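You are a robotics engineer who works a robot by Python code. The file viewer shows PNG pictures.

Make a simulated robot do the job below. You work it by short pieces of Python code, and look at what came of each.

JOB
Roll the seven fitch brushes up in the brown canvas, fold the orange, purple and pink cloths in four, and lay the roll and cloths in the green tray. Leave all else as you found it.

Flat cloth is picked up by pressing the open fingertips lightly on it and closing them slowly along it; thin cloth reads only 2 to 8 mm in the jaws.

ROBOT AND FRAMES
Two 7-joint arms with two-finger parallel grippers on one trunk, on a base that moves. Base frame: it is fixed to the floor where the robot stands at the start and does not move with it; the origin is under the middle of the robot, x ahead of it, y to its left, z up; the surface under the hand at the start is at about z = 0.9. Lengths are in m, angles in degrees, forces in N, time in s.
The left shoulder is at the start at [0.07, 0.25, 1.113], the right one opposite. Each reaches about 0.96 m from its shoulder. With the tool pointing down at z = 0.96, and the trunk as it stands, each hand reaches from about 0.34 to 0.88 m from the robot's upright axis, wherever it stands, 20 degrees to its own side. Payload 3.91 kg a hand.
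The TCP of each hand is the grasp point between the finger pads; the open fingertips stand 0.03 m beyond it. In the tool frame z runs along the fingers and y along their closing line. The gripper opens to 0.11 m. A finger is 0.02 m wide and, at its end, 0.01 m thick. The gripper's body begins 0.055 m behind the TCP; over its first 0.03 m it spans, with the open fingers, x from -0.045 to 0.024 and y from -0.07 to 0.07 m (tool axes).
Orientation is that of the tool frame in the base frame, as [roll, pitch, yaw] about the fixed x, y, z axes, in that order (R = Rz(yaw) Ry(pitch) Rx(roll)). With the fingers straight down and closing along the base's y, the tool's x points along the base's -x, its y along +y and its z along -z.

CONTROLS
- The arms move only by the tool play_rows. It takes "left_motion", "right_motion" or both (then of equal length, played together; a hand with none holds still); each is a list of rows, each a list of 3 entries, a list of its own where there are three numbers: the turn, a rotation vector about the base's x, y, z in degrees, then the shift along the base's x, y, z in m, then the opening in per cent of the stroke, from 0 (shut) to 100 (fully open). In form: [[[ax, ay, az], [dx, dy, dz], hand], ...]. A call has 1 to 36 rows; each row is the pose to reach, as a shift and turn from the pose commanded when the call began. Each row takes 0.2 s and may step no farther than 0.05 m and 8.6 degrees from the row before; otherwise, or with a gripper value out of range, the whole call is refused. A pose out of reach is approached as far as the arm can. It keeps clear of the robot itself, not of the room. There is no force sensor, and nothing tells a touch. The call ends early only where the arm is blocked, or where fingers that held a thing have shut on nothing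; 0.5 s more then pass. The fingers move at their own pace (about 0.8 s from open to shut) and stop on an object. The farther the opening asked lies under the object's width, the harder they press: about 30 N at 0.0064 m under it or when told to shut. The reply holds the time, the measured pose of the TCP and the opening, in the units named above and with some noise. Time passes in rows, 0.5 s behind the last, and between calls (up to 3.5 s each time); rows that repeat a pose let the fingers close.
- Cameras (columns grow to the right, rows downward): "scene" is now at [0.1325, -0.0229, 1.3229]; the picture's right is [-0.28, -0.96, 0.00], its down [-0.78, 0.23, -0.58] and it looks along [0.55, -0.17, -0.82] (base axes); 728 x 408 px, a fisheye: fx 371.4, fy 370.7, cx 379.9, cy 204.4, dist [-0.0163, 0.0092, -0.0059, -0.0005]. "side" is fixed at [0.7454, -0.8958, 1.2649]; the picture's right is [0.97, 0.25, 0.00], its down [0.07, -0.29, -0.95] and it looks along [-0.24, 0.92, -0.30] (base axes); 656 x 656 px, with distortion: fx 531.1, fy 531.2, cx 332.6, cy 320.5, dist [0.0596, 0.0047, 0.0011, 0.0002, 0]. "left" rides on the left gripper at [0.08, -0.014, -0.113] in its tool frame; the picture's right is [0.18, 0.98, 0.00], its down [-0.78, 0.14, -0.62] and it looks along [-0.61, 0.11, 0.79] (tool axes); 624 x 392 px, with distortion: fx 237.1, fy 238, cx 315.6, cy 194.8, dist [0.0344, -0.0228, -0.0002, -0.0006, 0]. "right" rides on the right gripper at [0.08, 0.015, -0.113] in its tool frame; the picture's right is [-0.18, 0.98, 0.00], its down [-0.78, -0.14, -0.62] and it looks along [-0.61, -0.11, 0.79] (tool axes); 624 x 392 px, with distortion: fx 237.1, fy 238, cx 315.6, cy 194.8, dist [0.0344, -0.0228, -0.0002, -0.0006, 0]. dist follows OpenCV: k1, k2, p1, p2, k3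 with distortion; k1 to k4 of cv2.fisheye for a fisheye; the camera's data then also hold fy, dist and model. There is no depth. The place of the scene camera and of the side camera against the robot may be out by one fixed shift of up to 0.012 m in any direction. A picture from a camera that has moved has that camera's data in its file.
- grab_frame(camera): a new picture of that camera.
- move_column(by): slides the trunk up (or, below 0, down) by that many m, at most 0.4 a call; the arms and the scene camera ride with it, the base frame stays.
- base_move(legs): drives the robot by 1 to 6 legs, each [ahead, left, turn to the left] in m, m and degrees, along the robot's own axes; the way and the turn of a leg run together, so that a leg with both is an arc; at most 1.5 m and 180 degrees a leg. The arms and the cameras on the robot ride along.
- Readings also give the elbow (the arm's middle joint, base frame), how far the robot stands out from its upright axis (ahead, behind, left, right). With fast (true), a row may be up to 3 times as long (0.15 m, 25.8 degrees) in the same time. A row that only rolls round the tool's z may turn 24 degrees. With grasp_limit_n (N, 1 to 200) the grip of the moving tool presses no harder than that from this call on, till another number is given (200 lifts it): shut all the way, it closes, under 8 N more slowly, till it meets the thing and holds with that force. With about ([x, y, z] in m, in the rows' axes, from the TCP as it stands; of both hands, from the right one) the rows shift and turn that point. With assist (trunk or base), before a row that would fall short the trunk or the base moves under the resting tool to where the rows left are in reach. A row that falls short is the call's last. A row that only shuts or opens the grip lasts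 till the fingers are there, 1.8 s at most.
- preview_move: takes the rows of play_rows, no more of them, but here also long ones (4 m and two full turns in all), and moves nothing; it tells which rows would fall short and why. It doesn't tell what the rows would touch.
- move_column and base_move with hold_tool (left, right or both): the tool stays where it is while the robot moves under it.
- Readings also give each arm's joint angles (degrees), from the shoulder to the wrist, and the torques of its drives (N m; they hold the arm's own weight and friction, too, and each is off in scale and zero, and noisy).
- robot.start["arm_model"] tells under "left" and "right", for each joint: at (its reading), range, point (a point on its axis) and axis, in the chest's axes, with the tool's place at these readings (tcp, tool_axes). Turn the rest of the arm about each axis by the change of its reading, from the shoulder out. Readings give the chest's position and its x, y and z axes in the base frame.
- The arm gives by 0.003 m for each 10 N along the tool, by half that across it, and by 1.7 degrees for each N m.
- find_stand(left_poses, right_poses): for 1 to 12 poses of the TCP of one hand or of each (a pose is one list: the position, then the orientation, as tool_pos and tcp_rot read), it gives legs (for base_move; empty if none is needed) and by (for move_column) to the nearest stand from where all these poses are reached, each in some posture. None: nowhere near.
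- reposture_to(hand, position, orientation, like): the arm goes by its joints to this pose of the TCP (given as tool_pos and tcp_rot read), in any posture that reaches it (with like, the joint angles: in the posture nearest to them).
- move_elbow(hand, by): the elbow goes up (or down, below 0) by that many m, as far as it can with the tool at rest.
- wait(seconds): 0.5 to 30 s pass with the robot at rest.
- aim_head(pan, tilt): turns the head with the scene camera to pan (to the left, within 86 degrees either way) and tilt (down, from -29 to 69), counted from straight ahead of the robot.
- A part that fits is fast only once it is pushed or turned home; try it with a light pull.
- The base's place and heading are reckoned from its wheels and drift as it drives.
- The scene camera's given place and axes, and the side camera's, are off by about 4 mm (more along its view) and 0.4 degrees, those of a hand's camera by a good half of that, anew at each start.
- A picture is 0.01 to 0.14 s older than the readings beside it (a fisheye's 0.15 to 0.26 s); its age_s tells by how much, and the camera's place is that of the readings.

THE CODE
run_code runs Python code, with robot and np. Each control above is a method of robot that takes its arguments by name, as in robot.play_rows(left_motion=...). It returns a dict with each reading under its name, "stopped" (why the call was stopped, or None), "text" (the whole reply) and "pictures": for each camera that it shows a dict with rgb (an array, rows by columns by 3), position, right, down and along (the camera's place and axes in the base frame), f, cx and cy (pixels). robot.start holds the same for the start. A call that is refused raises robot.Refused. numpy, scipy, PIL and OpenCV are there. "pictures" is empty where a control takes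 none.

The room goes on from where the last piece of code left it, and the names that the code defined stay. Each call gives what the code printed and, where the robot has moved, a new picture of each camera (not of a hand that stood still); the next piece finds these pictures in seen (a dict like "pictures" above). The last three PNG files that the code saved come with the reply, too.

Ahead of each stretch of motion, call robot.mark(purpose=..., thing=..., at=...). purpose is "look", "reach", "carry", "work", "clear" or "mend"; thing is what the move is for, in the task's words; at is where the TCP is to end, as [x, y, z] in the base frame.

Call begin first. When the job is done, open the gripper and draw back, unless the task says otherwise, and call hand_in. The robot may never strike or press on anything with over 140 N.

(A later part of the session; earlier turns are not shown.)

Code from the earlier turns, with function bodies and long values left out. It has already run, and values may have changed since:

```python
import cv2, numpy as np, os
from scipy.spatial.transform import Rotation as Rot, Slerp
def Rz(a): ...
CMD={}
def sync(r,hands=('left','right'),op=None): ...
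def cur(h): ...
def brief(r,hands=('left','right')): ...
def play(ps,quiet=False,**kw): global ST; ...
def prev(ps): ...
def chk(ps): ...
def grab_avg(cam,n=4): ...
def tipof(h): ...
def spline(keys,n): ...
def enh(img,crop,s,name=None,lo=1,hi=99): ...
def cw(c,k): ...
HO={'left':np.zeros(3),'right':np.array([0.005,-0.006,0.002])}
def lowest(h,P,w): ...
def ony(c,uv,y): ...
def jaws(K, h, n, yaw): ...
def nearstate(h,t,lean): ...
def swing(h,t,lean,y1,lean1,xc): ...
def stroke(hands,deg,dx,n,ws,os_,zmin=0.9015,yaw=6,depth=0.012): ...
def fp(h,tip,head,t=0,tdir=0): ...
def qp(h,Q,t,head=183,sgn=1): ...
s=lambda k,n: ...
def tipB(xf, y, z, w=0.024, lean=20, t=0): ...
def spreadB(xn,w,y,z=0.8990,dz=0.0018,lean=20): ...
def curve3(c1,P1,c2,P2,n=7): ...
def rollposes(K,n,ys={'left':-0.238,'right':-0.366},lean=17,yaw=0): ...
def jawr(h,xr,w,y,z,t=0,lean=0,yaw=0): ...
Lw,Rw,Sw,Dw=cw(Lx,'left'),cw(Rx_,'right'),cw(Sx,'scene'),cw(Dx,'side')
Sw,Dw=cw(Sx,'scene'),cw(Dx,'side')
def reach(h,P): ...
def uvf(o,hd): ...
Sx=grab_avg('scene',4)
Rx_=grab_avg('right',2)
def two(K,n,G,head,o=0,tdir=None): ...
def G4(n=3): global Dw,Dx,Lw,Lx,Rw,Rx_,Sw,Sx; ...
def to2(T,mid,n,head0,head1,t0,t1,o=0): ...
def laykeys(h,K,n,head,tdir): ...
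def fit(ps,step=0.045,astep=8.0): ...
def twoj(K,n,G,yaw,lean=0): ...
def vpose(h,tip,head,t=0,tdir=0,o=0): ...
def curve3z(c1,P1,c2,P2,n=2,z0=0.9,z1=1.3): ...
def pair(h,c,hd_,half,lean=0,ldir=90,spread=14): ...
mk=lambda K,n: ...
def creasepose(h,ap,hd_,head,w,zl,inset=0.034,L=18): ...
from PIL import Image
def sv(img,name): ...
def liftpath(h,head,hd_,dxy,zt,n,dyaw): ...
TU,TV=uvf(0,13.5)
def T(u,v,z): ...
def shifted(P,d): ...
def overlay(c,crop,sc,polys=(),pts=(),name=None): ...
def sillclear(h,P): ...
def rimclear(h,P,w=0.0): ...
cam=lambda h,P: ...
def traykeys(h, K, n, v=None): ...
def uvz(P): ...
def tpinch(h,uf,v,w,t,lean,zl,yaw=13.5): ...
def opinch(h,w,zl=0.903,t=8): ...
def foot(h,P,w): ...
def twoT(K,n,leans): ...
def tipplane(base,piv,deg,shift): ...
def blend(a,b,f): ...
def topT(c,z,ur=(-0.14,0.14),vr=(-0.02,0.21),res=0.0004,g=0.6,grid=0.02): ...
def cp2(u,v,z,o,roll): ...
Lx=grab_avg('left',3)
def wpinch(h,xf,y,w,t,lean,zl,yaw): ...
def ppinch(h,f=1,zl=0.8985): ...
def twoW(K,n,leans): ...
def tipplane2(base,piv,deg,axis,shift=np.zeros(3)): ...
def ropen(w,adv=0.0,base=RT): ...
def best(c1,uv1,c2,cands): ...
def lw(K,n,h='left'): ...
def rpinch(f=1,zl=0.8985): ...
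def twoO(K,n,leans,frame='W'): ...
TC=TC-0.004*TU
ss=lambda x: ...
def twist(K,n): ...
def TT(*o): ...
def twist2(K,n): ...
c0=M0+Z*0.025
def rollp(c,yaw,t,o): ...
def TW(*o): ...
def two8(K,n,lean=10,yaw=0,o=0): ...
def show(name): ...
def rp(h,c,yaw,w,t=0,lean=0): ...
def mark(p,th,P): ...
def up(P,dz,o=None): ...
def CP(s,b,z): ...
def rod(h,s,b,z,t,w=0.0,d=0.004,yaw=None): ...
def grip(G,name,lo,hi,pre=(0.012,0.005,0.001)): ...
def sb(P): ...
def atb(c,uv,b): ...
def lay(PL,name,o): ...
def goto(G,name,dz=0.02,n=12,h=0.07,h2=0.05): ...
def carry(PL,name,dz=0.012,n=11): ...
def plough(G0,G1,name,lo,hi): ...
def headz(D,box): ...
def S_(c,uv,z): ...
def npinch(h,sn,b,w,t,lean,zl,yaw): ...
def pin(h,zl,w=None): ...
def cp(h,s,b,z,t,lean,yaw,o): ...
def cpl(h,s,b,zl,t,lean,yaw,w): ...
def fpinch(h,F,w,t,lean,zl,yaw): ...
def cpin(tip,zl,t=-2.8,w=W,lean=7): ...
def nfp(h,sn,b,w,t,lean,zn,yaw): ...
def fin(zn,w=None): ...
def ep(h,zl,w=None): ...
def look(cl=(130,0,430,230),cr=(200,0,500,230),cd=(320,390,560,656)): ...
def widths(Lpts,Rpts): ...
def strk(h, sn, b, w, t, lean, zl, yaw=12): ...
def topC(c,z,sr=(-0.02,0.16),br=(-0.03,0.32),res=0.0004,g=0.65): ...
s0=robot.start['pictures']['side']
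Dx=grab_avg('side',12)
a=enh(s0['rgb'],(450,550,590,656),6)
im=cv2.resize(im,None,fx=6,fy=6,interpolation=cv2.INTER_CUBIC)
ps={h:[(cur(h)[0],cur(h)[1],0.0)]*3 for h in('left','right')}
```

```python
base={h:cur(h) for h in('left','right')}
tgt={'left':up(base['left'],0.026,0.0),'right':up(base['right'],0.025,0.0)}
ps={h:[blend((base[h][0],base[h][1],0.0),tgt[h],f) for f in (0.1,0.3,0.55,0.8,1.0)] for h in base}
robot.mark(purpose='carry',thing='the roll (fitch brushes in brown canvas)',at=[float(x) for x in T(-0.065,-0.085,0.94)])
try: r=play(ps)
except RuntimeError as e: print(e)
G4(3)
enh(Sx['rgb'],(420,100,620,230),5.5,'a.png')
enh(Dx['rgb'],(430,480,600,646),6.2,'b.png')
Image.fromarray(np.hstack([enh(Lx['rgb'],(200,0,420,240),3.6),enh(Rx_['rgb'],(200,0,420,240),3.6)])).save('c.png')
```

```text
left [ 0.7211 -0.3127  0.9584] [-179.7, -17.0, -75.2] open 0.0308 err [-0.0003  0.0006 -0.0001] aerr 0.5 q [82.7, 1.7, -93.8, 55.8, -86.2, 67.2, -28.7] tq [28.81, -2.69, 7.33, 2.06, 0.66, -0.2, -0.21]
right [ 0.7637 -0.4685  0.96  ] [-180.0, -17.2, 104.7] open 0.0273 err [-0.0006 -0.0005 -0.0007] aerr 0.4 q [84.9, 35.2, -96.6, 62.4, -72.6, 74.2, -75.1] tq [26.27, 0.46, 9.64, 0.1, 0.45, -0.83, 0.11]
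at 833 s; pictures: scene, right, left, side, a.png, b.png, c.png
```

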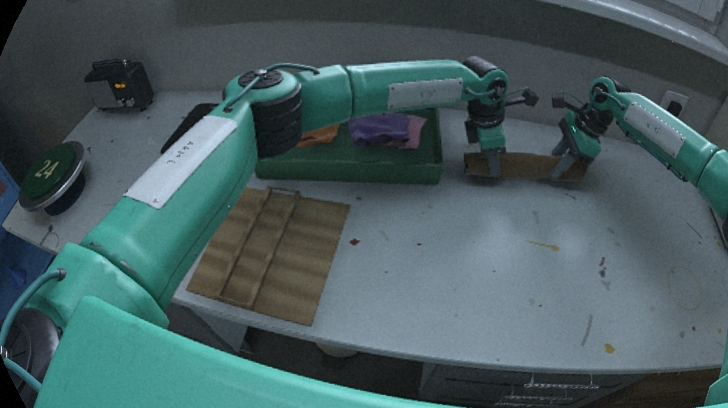

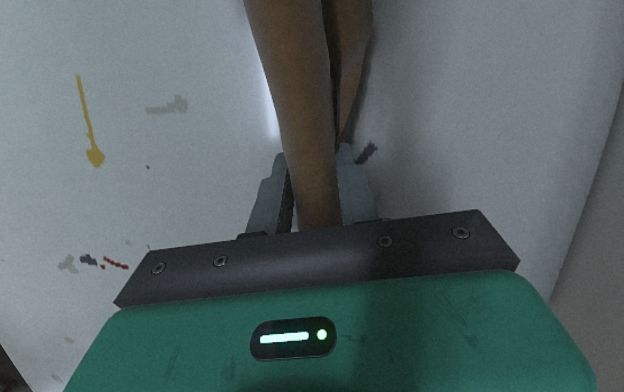

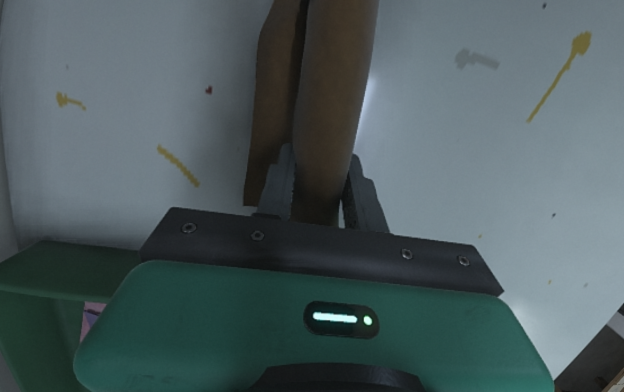

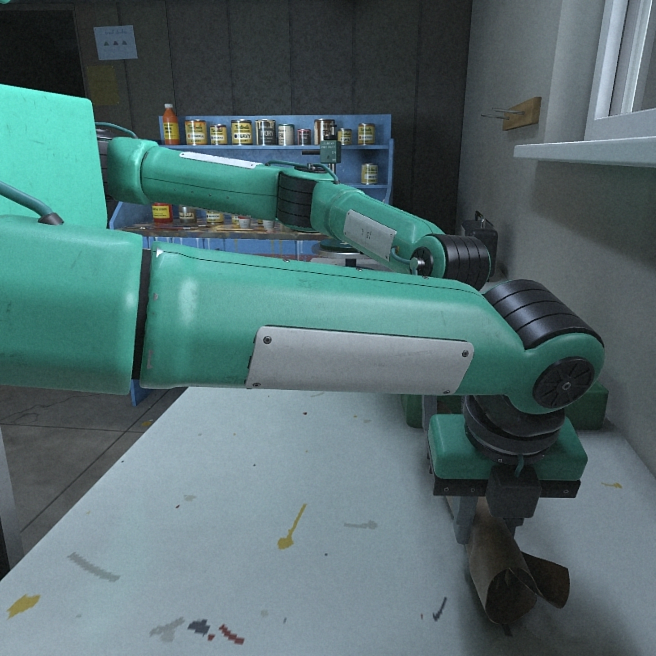

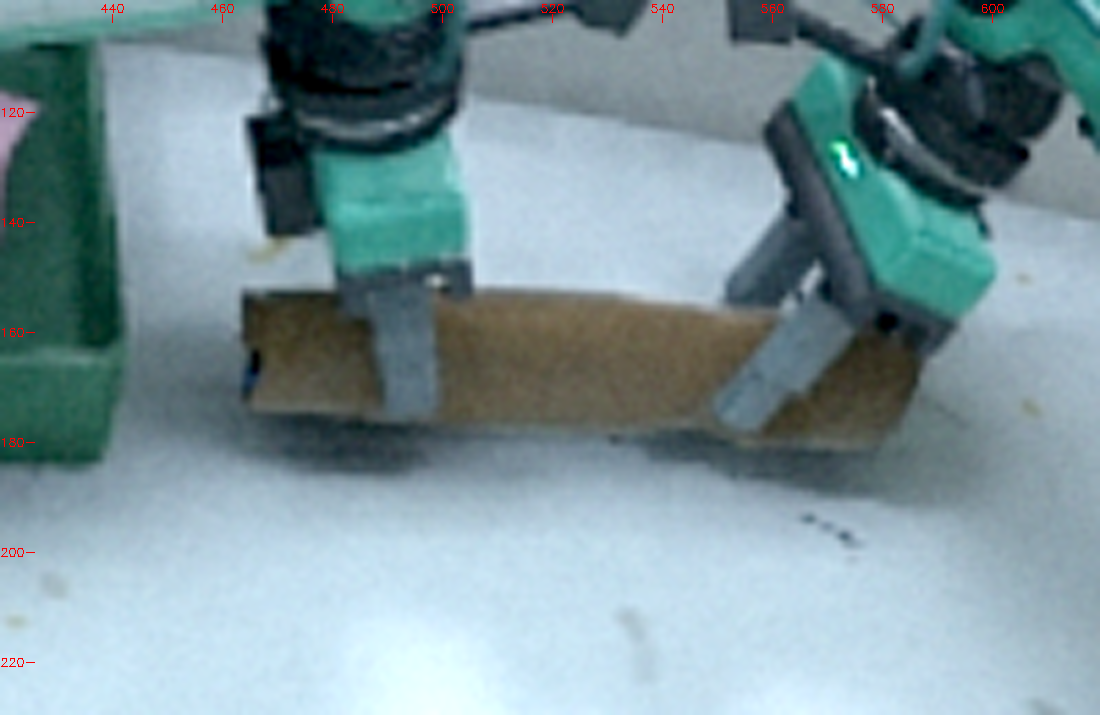

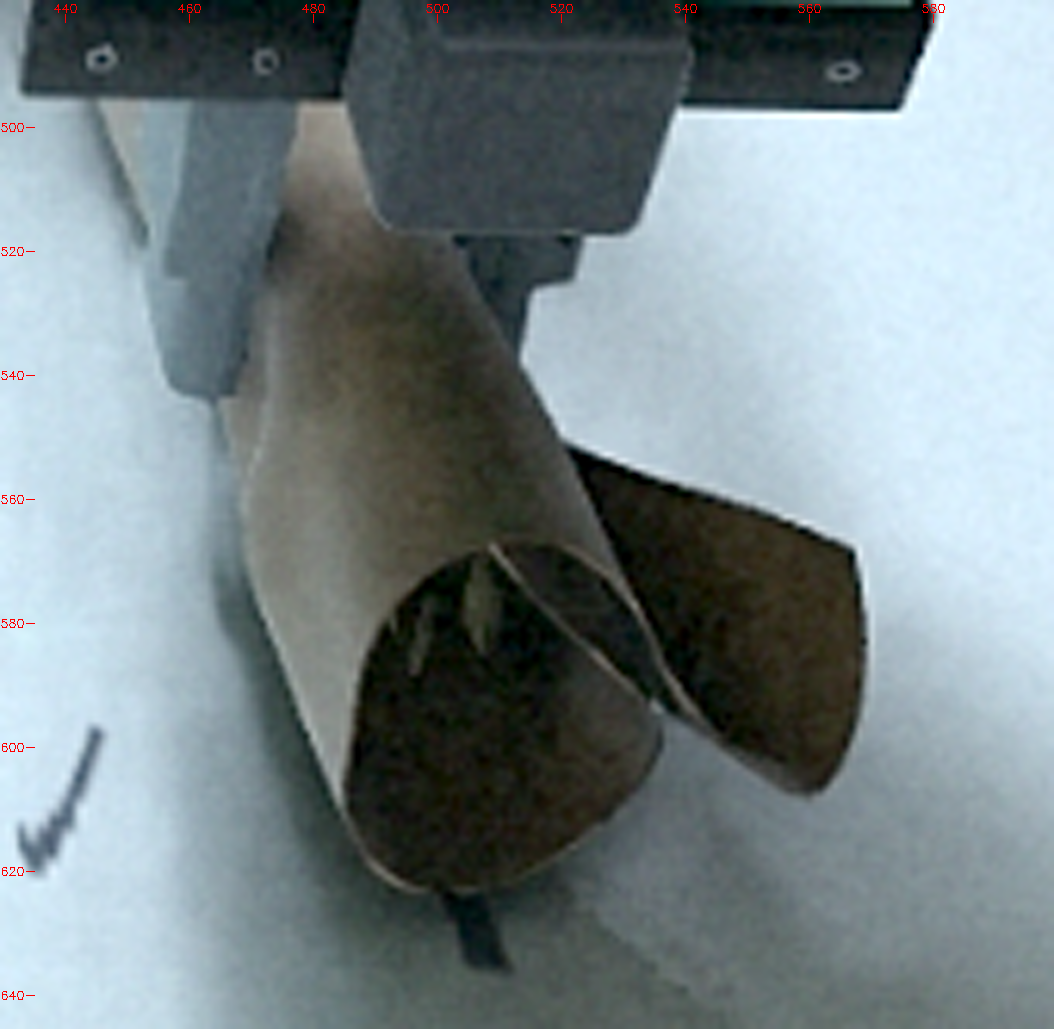

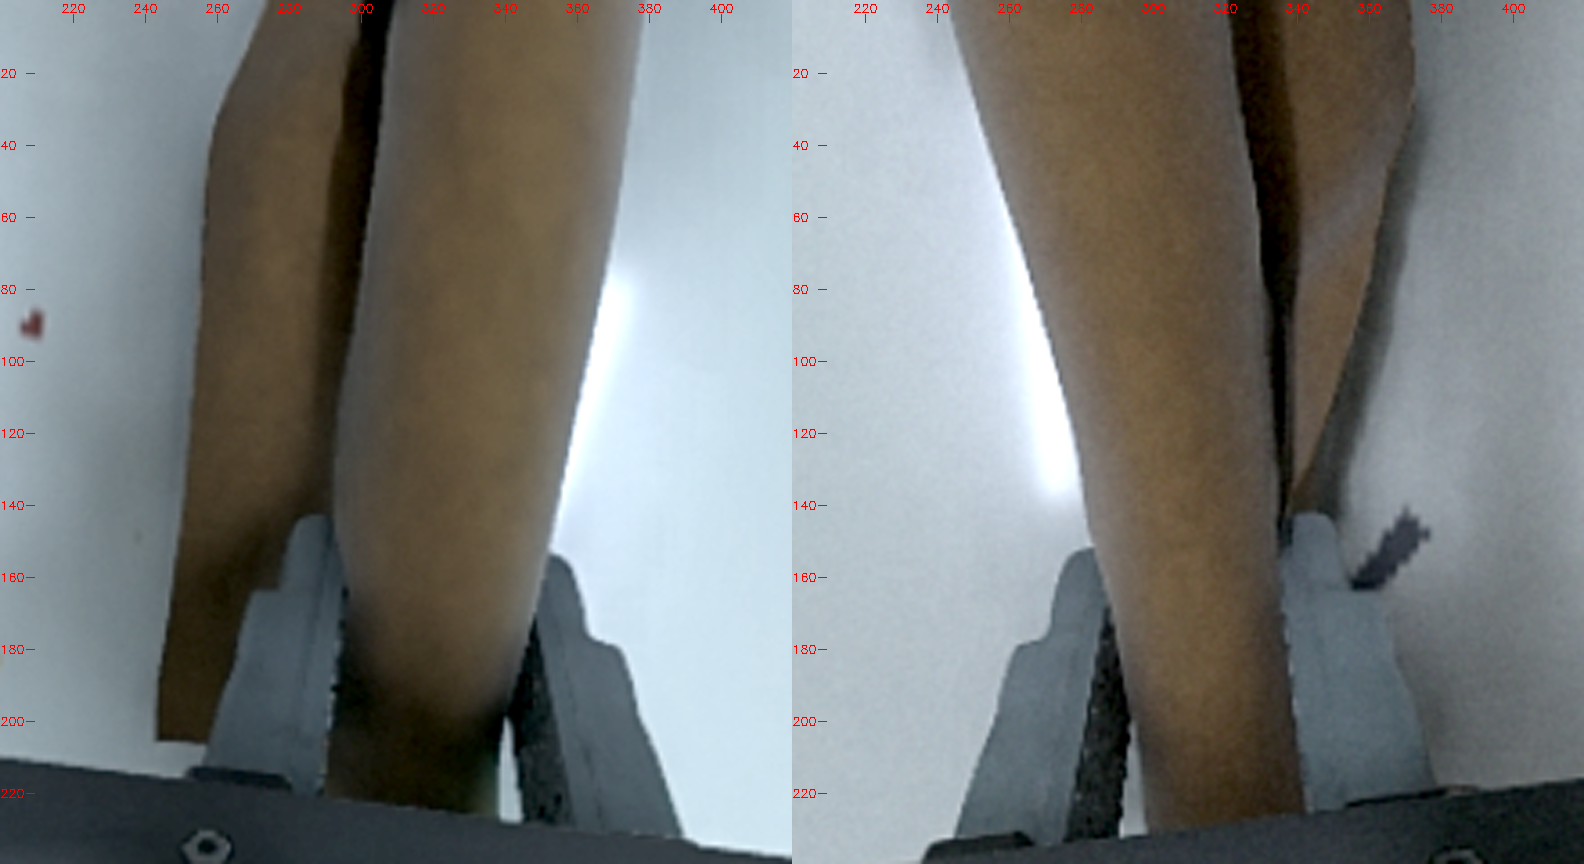

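```python
HH=('left','right')
tipw={h:tipof(h)-HO[h] for h in HH}; R0={h:CMD[h]['R'].copy() for h in HH}
c0=(tipw['left']+tipw['right'])/2; ax0=tipw['left']-tipw['right']; yaw0=np.degrees(np.arctan2(-ax0[0],ax0[1])); print(c0,ax0,yaw0,uvf(c0))
def carry(c,yaw,t,o=0.0):
    # rigid move of both hands: fingertip midpoint to c, roll heading yaw, tilt t about the roll's axis (negative: top toward the far side)
    M=Rz(yaw)@Rot.from_rotvec([0,-np.radians(t),0]).as_matrix()@Rz(-yaw0)
    out={}
    for h in HH:
        R=M@R0[h]; tip=np.array(c)+M@(tipw[h]-c0)+HO[h]; out[h]=(tip-0.03*R[:,2],R,o)
    return out
for t in (0,-10,-15,-20,-25):
    P=carry(T(-0.066,-0.02,0.912),13.5,t)
    print(t,P['right'][1][:,2].round(2),[(round(rimclear(h,P[h],0.045),3),round(sillclear(h,P[h]),3),lowest(h,P[h],0.03)) for h in HH])
    Q=carry(T(-0.09,-0.02,1.02),13.5,0)
    prev({h:[Q[h],P[h]] for h in HH})
```

```text
Traceback (most recent call last):
  File "code371", line 3, in <module>
    c0=(tipw['left']+tipw['right'])/2; ax0=tipw['left']-tipw['right']; yaw0=np.degrees(np.arctan2(-ax0[0],ax0[1])); print(c0,ax0,yaw0,uvf(c0))
                                                                                                                                      ~~~^^^^
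TypeError: uvf() missing 1 required positional argument: 'hd'
at 833 s; pictures: none, as the robot has not moved
```

```python
print(c0,ax0,yaw0,(c0-TC)@TU,(c0-TC)@TV)
def carry(c,yaw,t,o=0.0):
    M=Rz(yaw)@Rot.from_rotvec([0,-np.radians(t),0]).as_matrix()@Rz(-yaw0)
    out={}
    for h in HH:
        R=M@R0[h]; tip=np.array(c)+M@(tipw[h]-c0)+HO[h]; out[h]=(tip-0.03*R[:,2],R,o)
    return out
for t in (0,-10,-15,-20,-25):
    P=carry(T(-0.066,-0.02,0.912),13.5,t)
    print(t,P['right'][1][:,2].round(2),[(round(rimclear(h,P[h],0.045),3),round(sillclear(h,P[h]),3),lowest(h,P[h],0.03)) for h in HH])
    Q=carry(T(-0.09,-0.02,1.02),13.5,0)
    prev({h:[Q[h],P[h]] for h in HH})
```

```text
[ 0.7405 -0.3876  0.9299] [-0.0335  0.1317 -0.0002] 14.263717624085855 -0.08767295733970333 -0.3838507181609509
0 [-0.07  0.28 -0.96] [(0.018, 0.145, [0.9088, 0.9798]), (0.018, 0.11, [0.9091, 0.9802])]
every row is in reach
-10 [-0.23  0.25 -0.94] [(0.026, 0.115, [0.9048, 0.9723]), (0.026, 0.092, [0.9049, 0.9724])]
every row is in reach
-15 [-0.31  0.23 -0.92] [(0.028, 0.108, [0.9027, 0.9648]), (0.028, 0.09, [0.9029, 0.9649])]
right hand would fall short: row 2 (row 2: the arm is stretched; short by 0.004 m and 1.0 degrees; the last pose is in reach with the trunk moved by -0.15 m; with assist the robot looks for a place from which the rows are in reach)
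-20 [-0.38  0.21 -0.9 ] [(0.028, 0.103, [0.9007, 0.9569]), (0.028, 0.09, [0.9009, 0.957])]
right hand would fall short: row 2 (row 2: the arm is stretched; short by 0.022 m and 4.0 degrees; no clear posture reaches the last pose from here; it does with the base 0.1 m ahead and 0.0 to the left and the trunk moved by -0.3; with assist the robot looks for a place from which the rows are in reach)
-25 [-0.46  0.19 -0.87] [(0.029, 0.102, [0.8988, 0.9487]), (0.029, 0.089, [0.8989, 0.9487])]
right hand would fall short: row 2 (row 2: the arm is stretched; short by 0.036 m and 8.0 degrees; no clear posture reaches the last pose from here; it does with the base 0.2 m ahead and 0.0 to the left and the trunk moved by 0.15; with assist the robot looks for a place from which the rows are in reach)
at 833 s; pictures: scene, side
```

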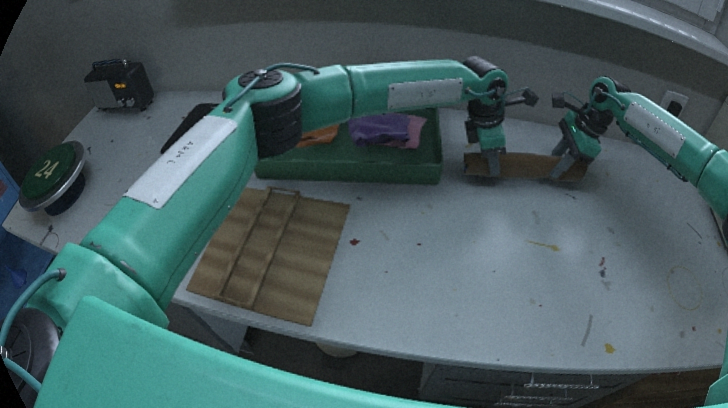

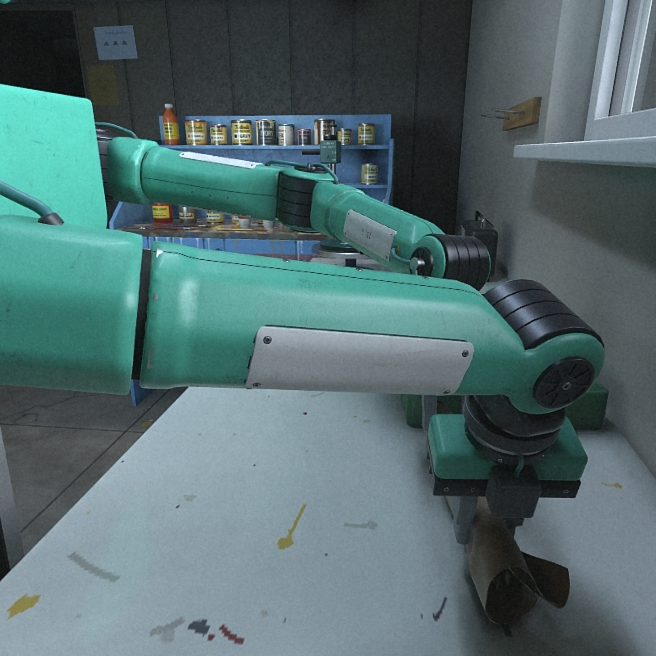

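```python
u0,v0=(c0-TC)@TU,(c0-TC)@TV
K=spline([[u0,v0,c0[2],yaw0],[u0-0.001,v0+0.003,0.965,14.0],[-0.09,v0+0.012,1.002,13.7],[-0.092,v0+0.03,1.024,13.5]],7)
L=[carry(T(k[0],k[1],k[2]),k[3],0) for k in K]
ps={h:[l[h] for l in L] for h in HH}
chk(ps); prev(ps); print(min(sillclear(h,P) for h in HH for P in ps[h]))
robot.mark(purpose='carry',thing='the roll (fitch brushes in brown canvas)',at=[float(x) for x in T(-0.065,-0.085,0.94)])
try: r=play(ps)
except RuntimeError as e: print(e)
G4(3)
enh(Sx['rgb'],(410,70,630,220),5,'a.png')
enh(Dx['rgb'],(410,350,620,540),5.2,'b.png')
Image.fromarray(np.hstack([enh(Lx['rgb'],(200,0,420,240),3.6),enh(Rx_['rgb'],(200,0,420,240),3.6)])).save('c.png')
```

```text
left 7 max step 0.017 max turn 0.1
right 7 max step 0.017 max turn 0.1
every row is in reach
0.05141916014615723
left [ 0.7115 -0.2841  1.0525] [-179.8, -17.0, -76.0] open 0.0308 err [ 0.0003  0.0008 -0.0001] aerr 0.5 q [89.6, 7.4, -90.5, 64.0, -83.0, 73.7, -26.6] tq [29.13, -1.7, 8.19, 1.6, 0.52, -0.14, -0.15]
right [ 0.752  -0.4402  1.0552] [179.8, -17.1, 104.0] open 0.0271 err [-0.0001 -0.0001  0.0004] aerr 0.3 q [92.0, 35.7, -94.5, 68.3, -71.8, 80.3, -67.2] tq [25.32, 0.23, 10.43, -0.7, 0.58, -0.78, 0.06]
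at 835 s; pictures: scene, right, left, side, a.png, b.png, c.png
```

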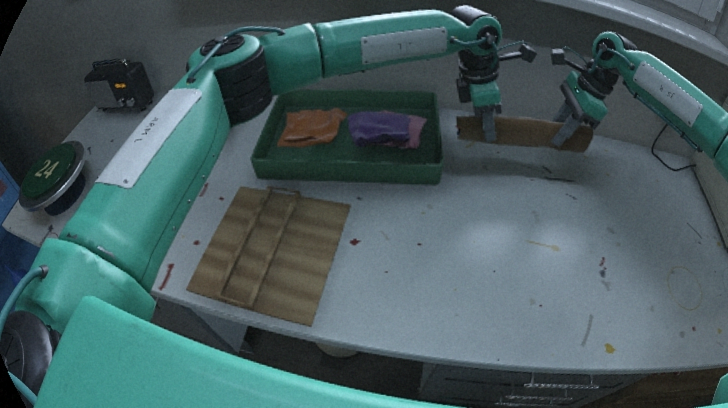

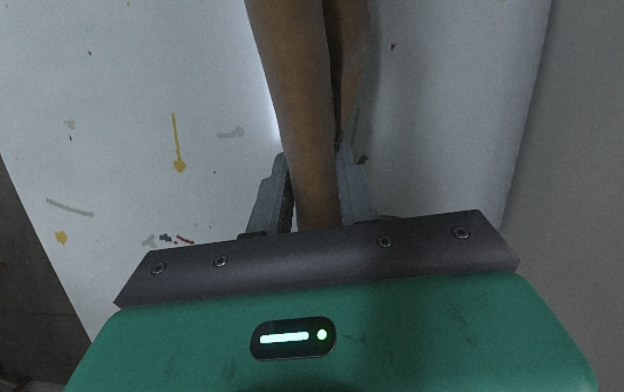

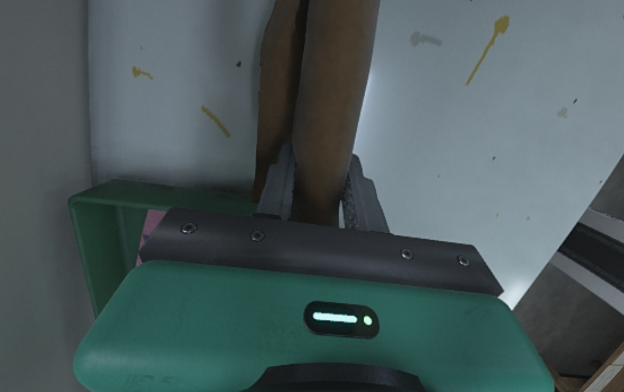

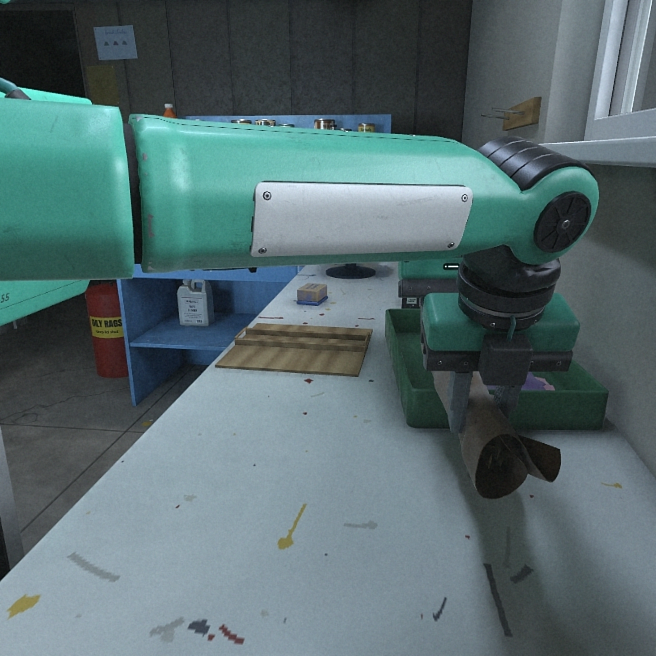

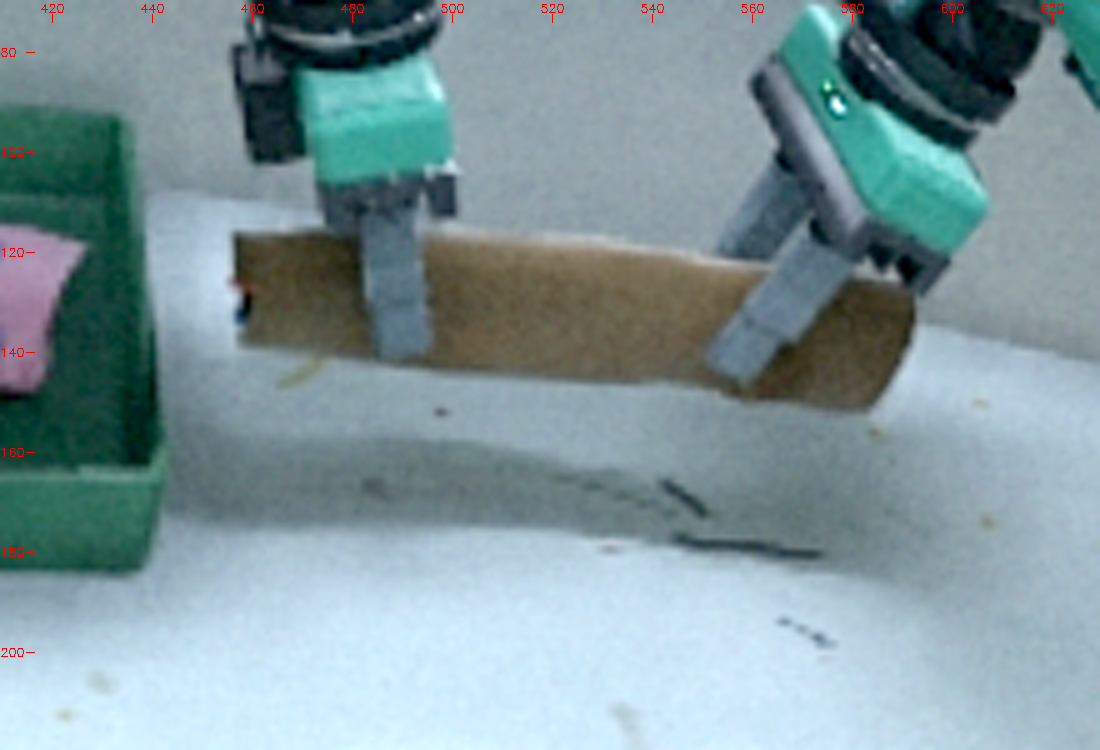

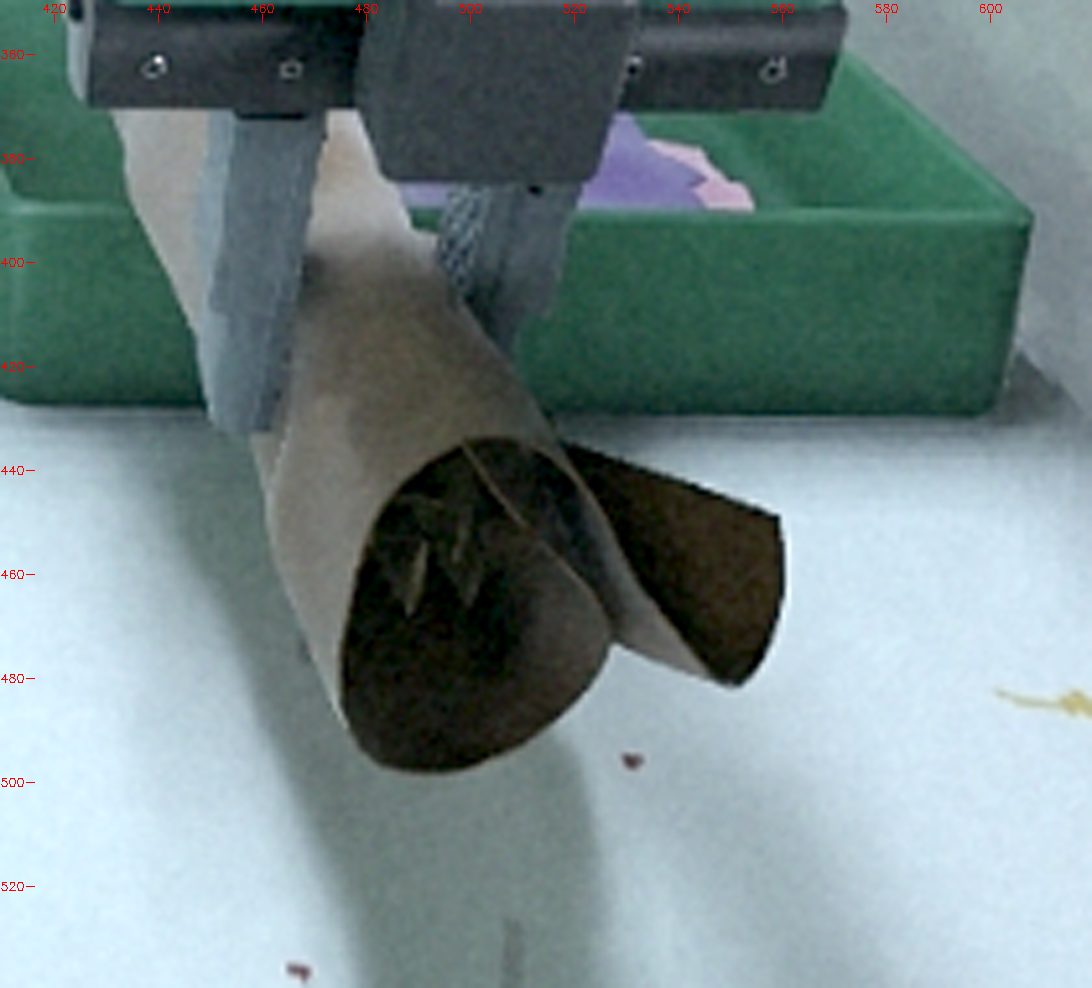

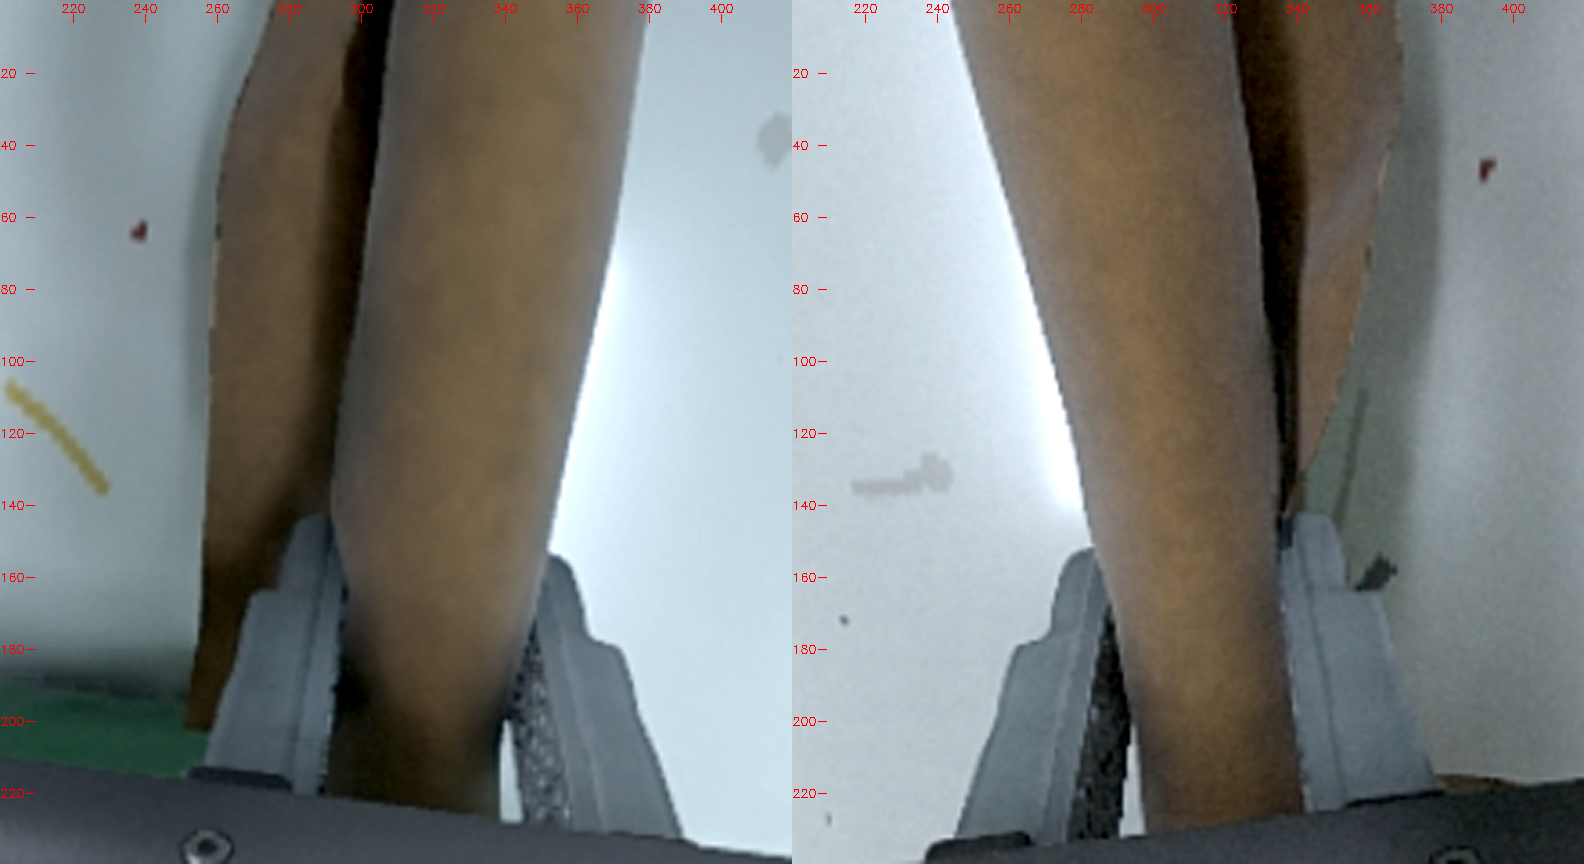

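```python
print(TT((Lw,(260,35)),(Rw,(369,30))) if False else '')
try:
    p=TW((Lw,(260,35)),(Rw,(369,30))); print(p)
except Exception as e: print(e)
am=robot.start['arm_model']
for h in HH: print(h,[j['range'] for j in am[h]['joints']] if 'joints' in am[h] else list(am[h].keys()))
import io,contextlib
def pv(ps):
    with contextlib.redirect_stdout(io.StringIO()): r=prev(ps)
    return r['text'][:160]
for dy in (0.15,0.25,0.33):
  for t in (-25,-32,-40):
    d=np.array([0,-dy,0])
    L=[carry(T(-0.092,-0.02,1.02)+d,13.5,0),carry(T(-0.098,-0.02,0.95)+d,13.5,t),carry(T(-0.064,-0.02,0.92)+d,13.5,max(t,-27))]
    print(dy,t,pv({h:[l[h] for l in L] for h in HH}))
```

```text
(array([ 0.773, -0.348,  1.011]), [0.0008, 0.0008])
left ['at', 'range', 'point', 'axis', 'slides', 'tcp', 'tool_axes']
right ['at', 'range', 'point', 'axis', 'slides', 'tcp', 'tool_axes']
0.15 -25 every row is in reach
0.15 -32 every row is in reach
0.15 -40 every row is in reach
0.25 -25 every row is in reach
0.25 -32 every row is in reach
0.25 -40 every row is in reach
0.33 -25 every row is in reach
0.33 -32 every row is in reach
0.33 -40 every row is in reach
at 835 s; pictures: scene, side
```

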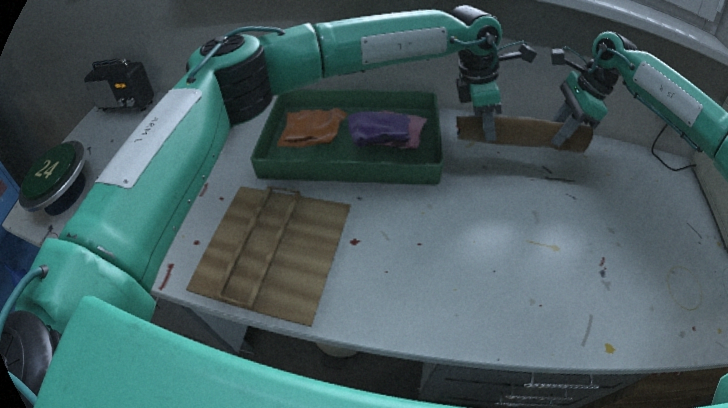

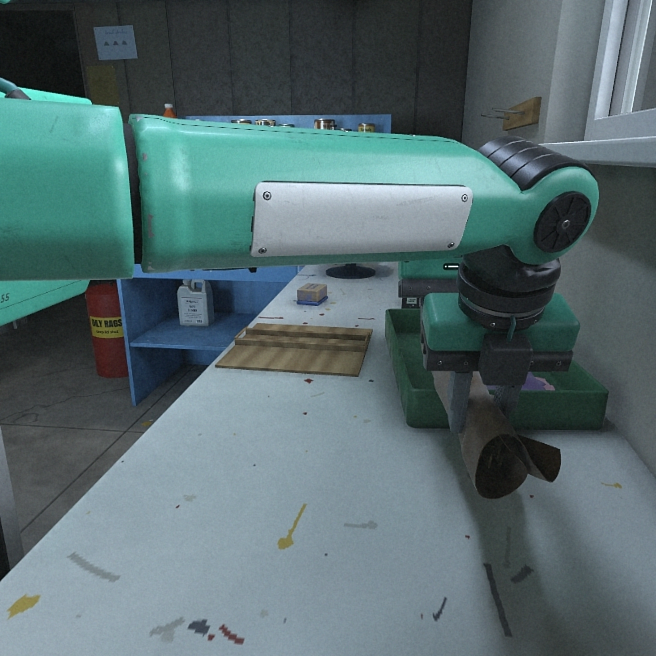

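```python
Image.fromarray(np.asarray(topT(Sw,0.908,ur=(-0.14,0.14),vr=(-0.21,0.21),res=0.0004))).save('a.png')
hd=np.radians(6.1)
for a,l in ((0,0.2),(0.01,0.22),(0,0.26)):
    d=-np.array([a*np.cos(hd)-l*np.sin(hd),a*np.sin(hd)+l*np.cos(hd),0])
    L=[carry(T(-0.092,-0.015,1.0)+d,13.5,-15),carry(T(-0.098,-0.015,0.945)+d,13.5,-40),carry(T(-0.068,-0.015,0.92)+d,13.5,-32),carry(T(-0.04,-0.015,0.97)+d,13.5,-28)]
    print(a,l,pv({h:[x[h] for x in L] for h in HH}))
for c,t in ((T(-0.092,-0.05,1.0),-15),(T(-0.096,-0.02,0.975),-30),(T(-0.098,-0.015,0.945),-40),(T(-0.083,-0.015,0.93),-36),(T(-0.07,-0.015,0.918),-30)):
    P=carry(c,13.5,t); print(t,[(round(rimclear(h,P[h],0.03),3),round(sillclear(h,P[h]),3),lowest(h,P[h],0.03)) for h in HH],(P['right'][0]-0.194*P['right'][1][:,2]).round(3))
```

```text
0 0.2 right hand would fall short: row 3, 4 (row 3: joint 6 at its end (1 is at the shoulder); short by 0.023 m and 5.0 degrees; no clear posture reaches the last pos
0.01 0.22 every row is in reach
0 0.26 right hand would fall short: row 4 (row 4: joint 4 at its end (1 is at the shoulder); short by 0.029 m and 2.0 degrees; the last pose is in reach with the trunk
-15 [(0.048, 0.083, [0.9907, 1.0528]), (0.048, 0.039, [0.9909, 1.0529])] [ 0.748 -0.187  1.209]
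-30 [(0.029, 0.065, [0.96, 1.0032]), (0.029, 0.05, [0.9601, 1.0031])] [ 0.787 -0.147  1.163]
-40 [(0.007, 0.091, [0.9267, 0.9556]), (0.007, 0.076, [0.9268, 0.9555])] [ 0.814 -0.135  1.111]
-36 [(0.021, 0.096, [0.913, 0.9477]), (0.021, 0.081, [0.9131, 0.9476])] [ 0.817 -0.134  1.106]
-30 [(0.033, 0.098, [0.903, 0.9462]), (0.033, 0.086, [0.9031, 0.9461])] [ 0.811 -0.136  1.106]
at 835 s; pictures: scene, side, a.png
```

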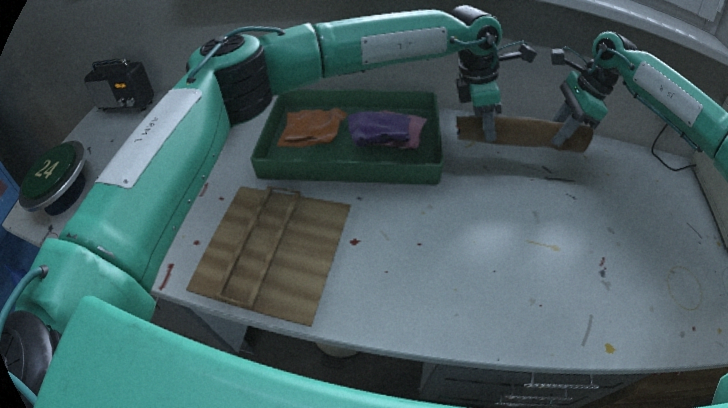

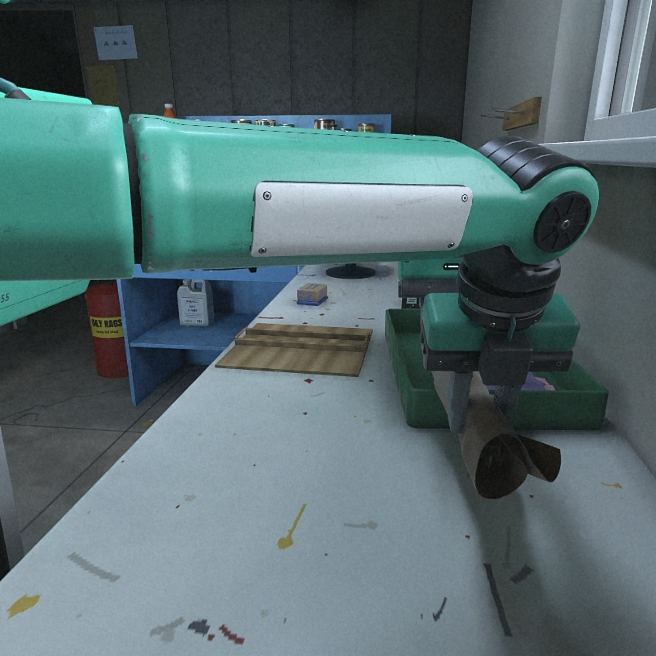

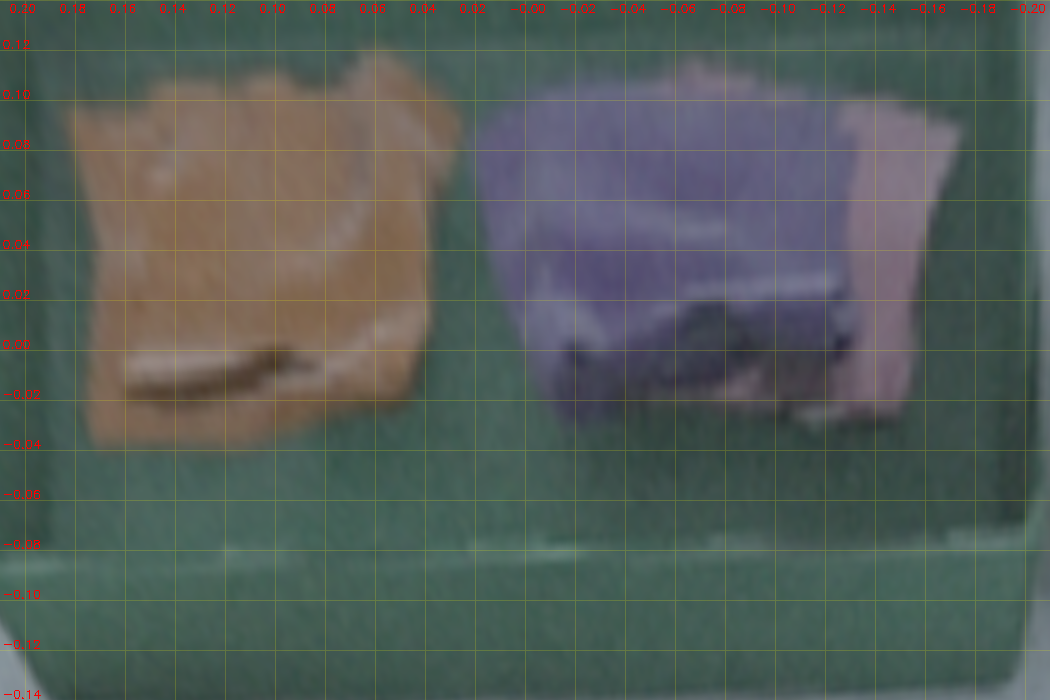

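```python
a,l=0.022,0.24
d=np.array([a*np.cos(hd)-l*np.sin(hd),a*np.sin(hd)+l*np.cos(hd),0]); print(d)
cN=T(-0.092,v0+0.03,1.024)+d; print((cN-TC)@TU,(cN-TC)@TV)
P=carry(cN,13.5,0); print([round(sillclear(h,P[h]),3) for h in HH])
keys=[[(cN-TC)@TU,(cN-TC)@TV,1.024,0],[-0.072,-0.05,1.015,-8],[-0.092,-0.022,0.99,-24],[-0.097,-0.018,0.965,-36],[-0.096,-0.018,0.945,-39],[-0.083,-0.018,0.931,-36],[-0.07,-0.018,0.919,-30]]
K=spline(keys,16); L=[carry(T(*k[:3])-d,13.5,k[3]) for k in K]+[carry(T(-0.045,-0.018,0.97)-d,13.5,-22)]
print(pv({h:[x[h] for x in L] for h in HH}))
print([min(round(sillclear(h,carry(T(*k[:3]),13.5,k[3])[h]),3) for k in K) for h in HH])
```

```text
[-0.0036  0.241   0.    ]
-0.03927229124895694 -0.1186831423137156
[0.082, 0.04]
every row is in reach
[0.061, 0.031]
at 835 s; pictures: scene, side
```

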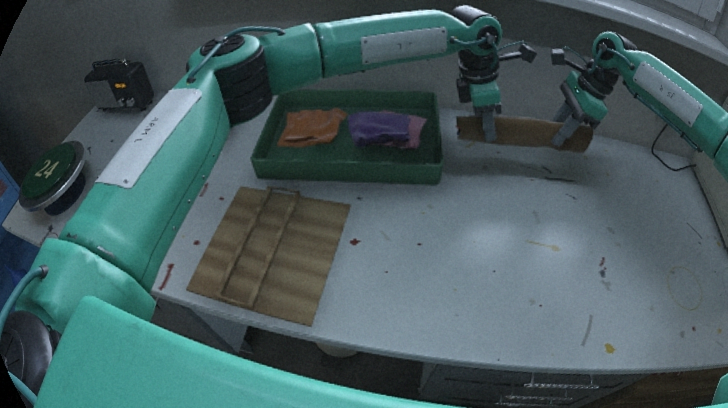

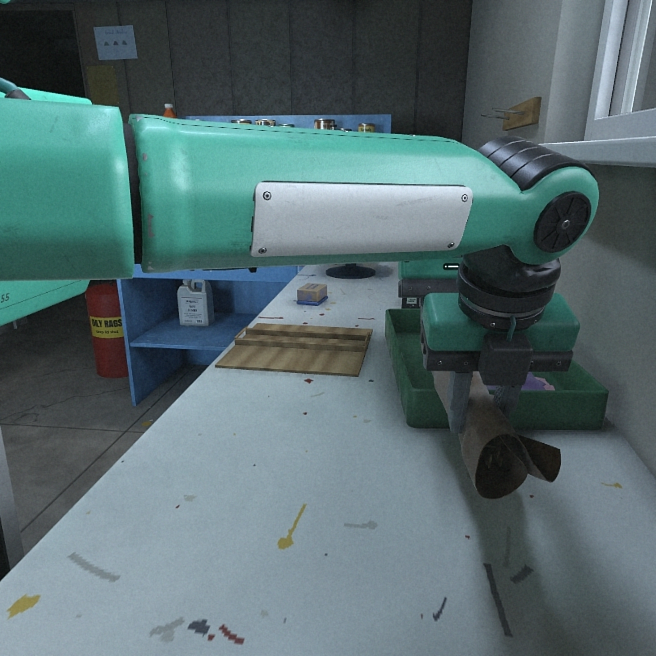

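```python
robot.mark(purpose='carry',thing='the roll (fitch brushes in brown canvas)',at=[float(x) for x in T(-0.055,-0.09,0.945)])
r=robot.base_move(legs=[[0.022,0.24,0]]); ST=r; sync(r); brief(r,list(HH)); print(r['stopped'],r['robot x, y, heading'] if 'robot x, y, heading' in r else '')
G4(3)
for h in HH: t_=tipof(h)-HO[h]; print(h,(t_-TC)@TU,(t_-TC)@TV,t_[2])
rim=[T(u,v,0.956) for u,v in((-0.129,-0.1915),(0.129,-0.1915),(0.129,0.1915),(-0.129,0.1915))]
overlay(Sw,(330,60,630,240),3.8,polys=[rim],name='a.png')
overlay(Dw,(370,280,630,450),4.2,polys=[rim],name='b.png')
Image.fromarray(np.hstack([overlay(Lw,(0,0,624,392),1.4,polys=[rim]),overlay(Rw,(0,0,624,392),1.4,polys=[rim])])).save('c.png')
```

```text
left [ 0.7086 -0.0431  1.0525] [-179.7, -16.9, -75.9] open 0.0309 err [0. 0. 0.] aerr 0.0 q [89.6, 7.4, -90.6, 64.1, -83.1, 73.7, -26.4] tq [29.22, -1.99, 8.3, 1.69, 0.7, -0.24, -0.17]
right [ 0.7491 -0.1992  1.0542] [-180.0, -17.1, 103.9] open 0.0267 err [0. 0. 0.] aerr 0.0 q [92.0, 35.8, -94.5, 68.3, -71.7, 80.2, -67.1] tq [25.27, -1.02, 10.5, -1.38, 0.51, -0.78, 0.21]
None [-0.0033, -0.0461, 6.2]
left -0.03797963406091961 -0.05010437177708011 1.0237959859511878
right -0.038810628331778084 -0.18680458926511426 1.0235262095560502
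at 844 s; pictures: scene, right, left, side, a.png, b.png, c.png
```

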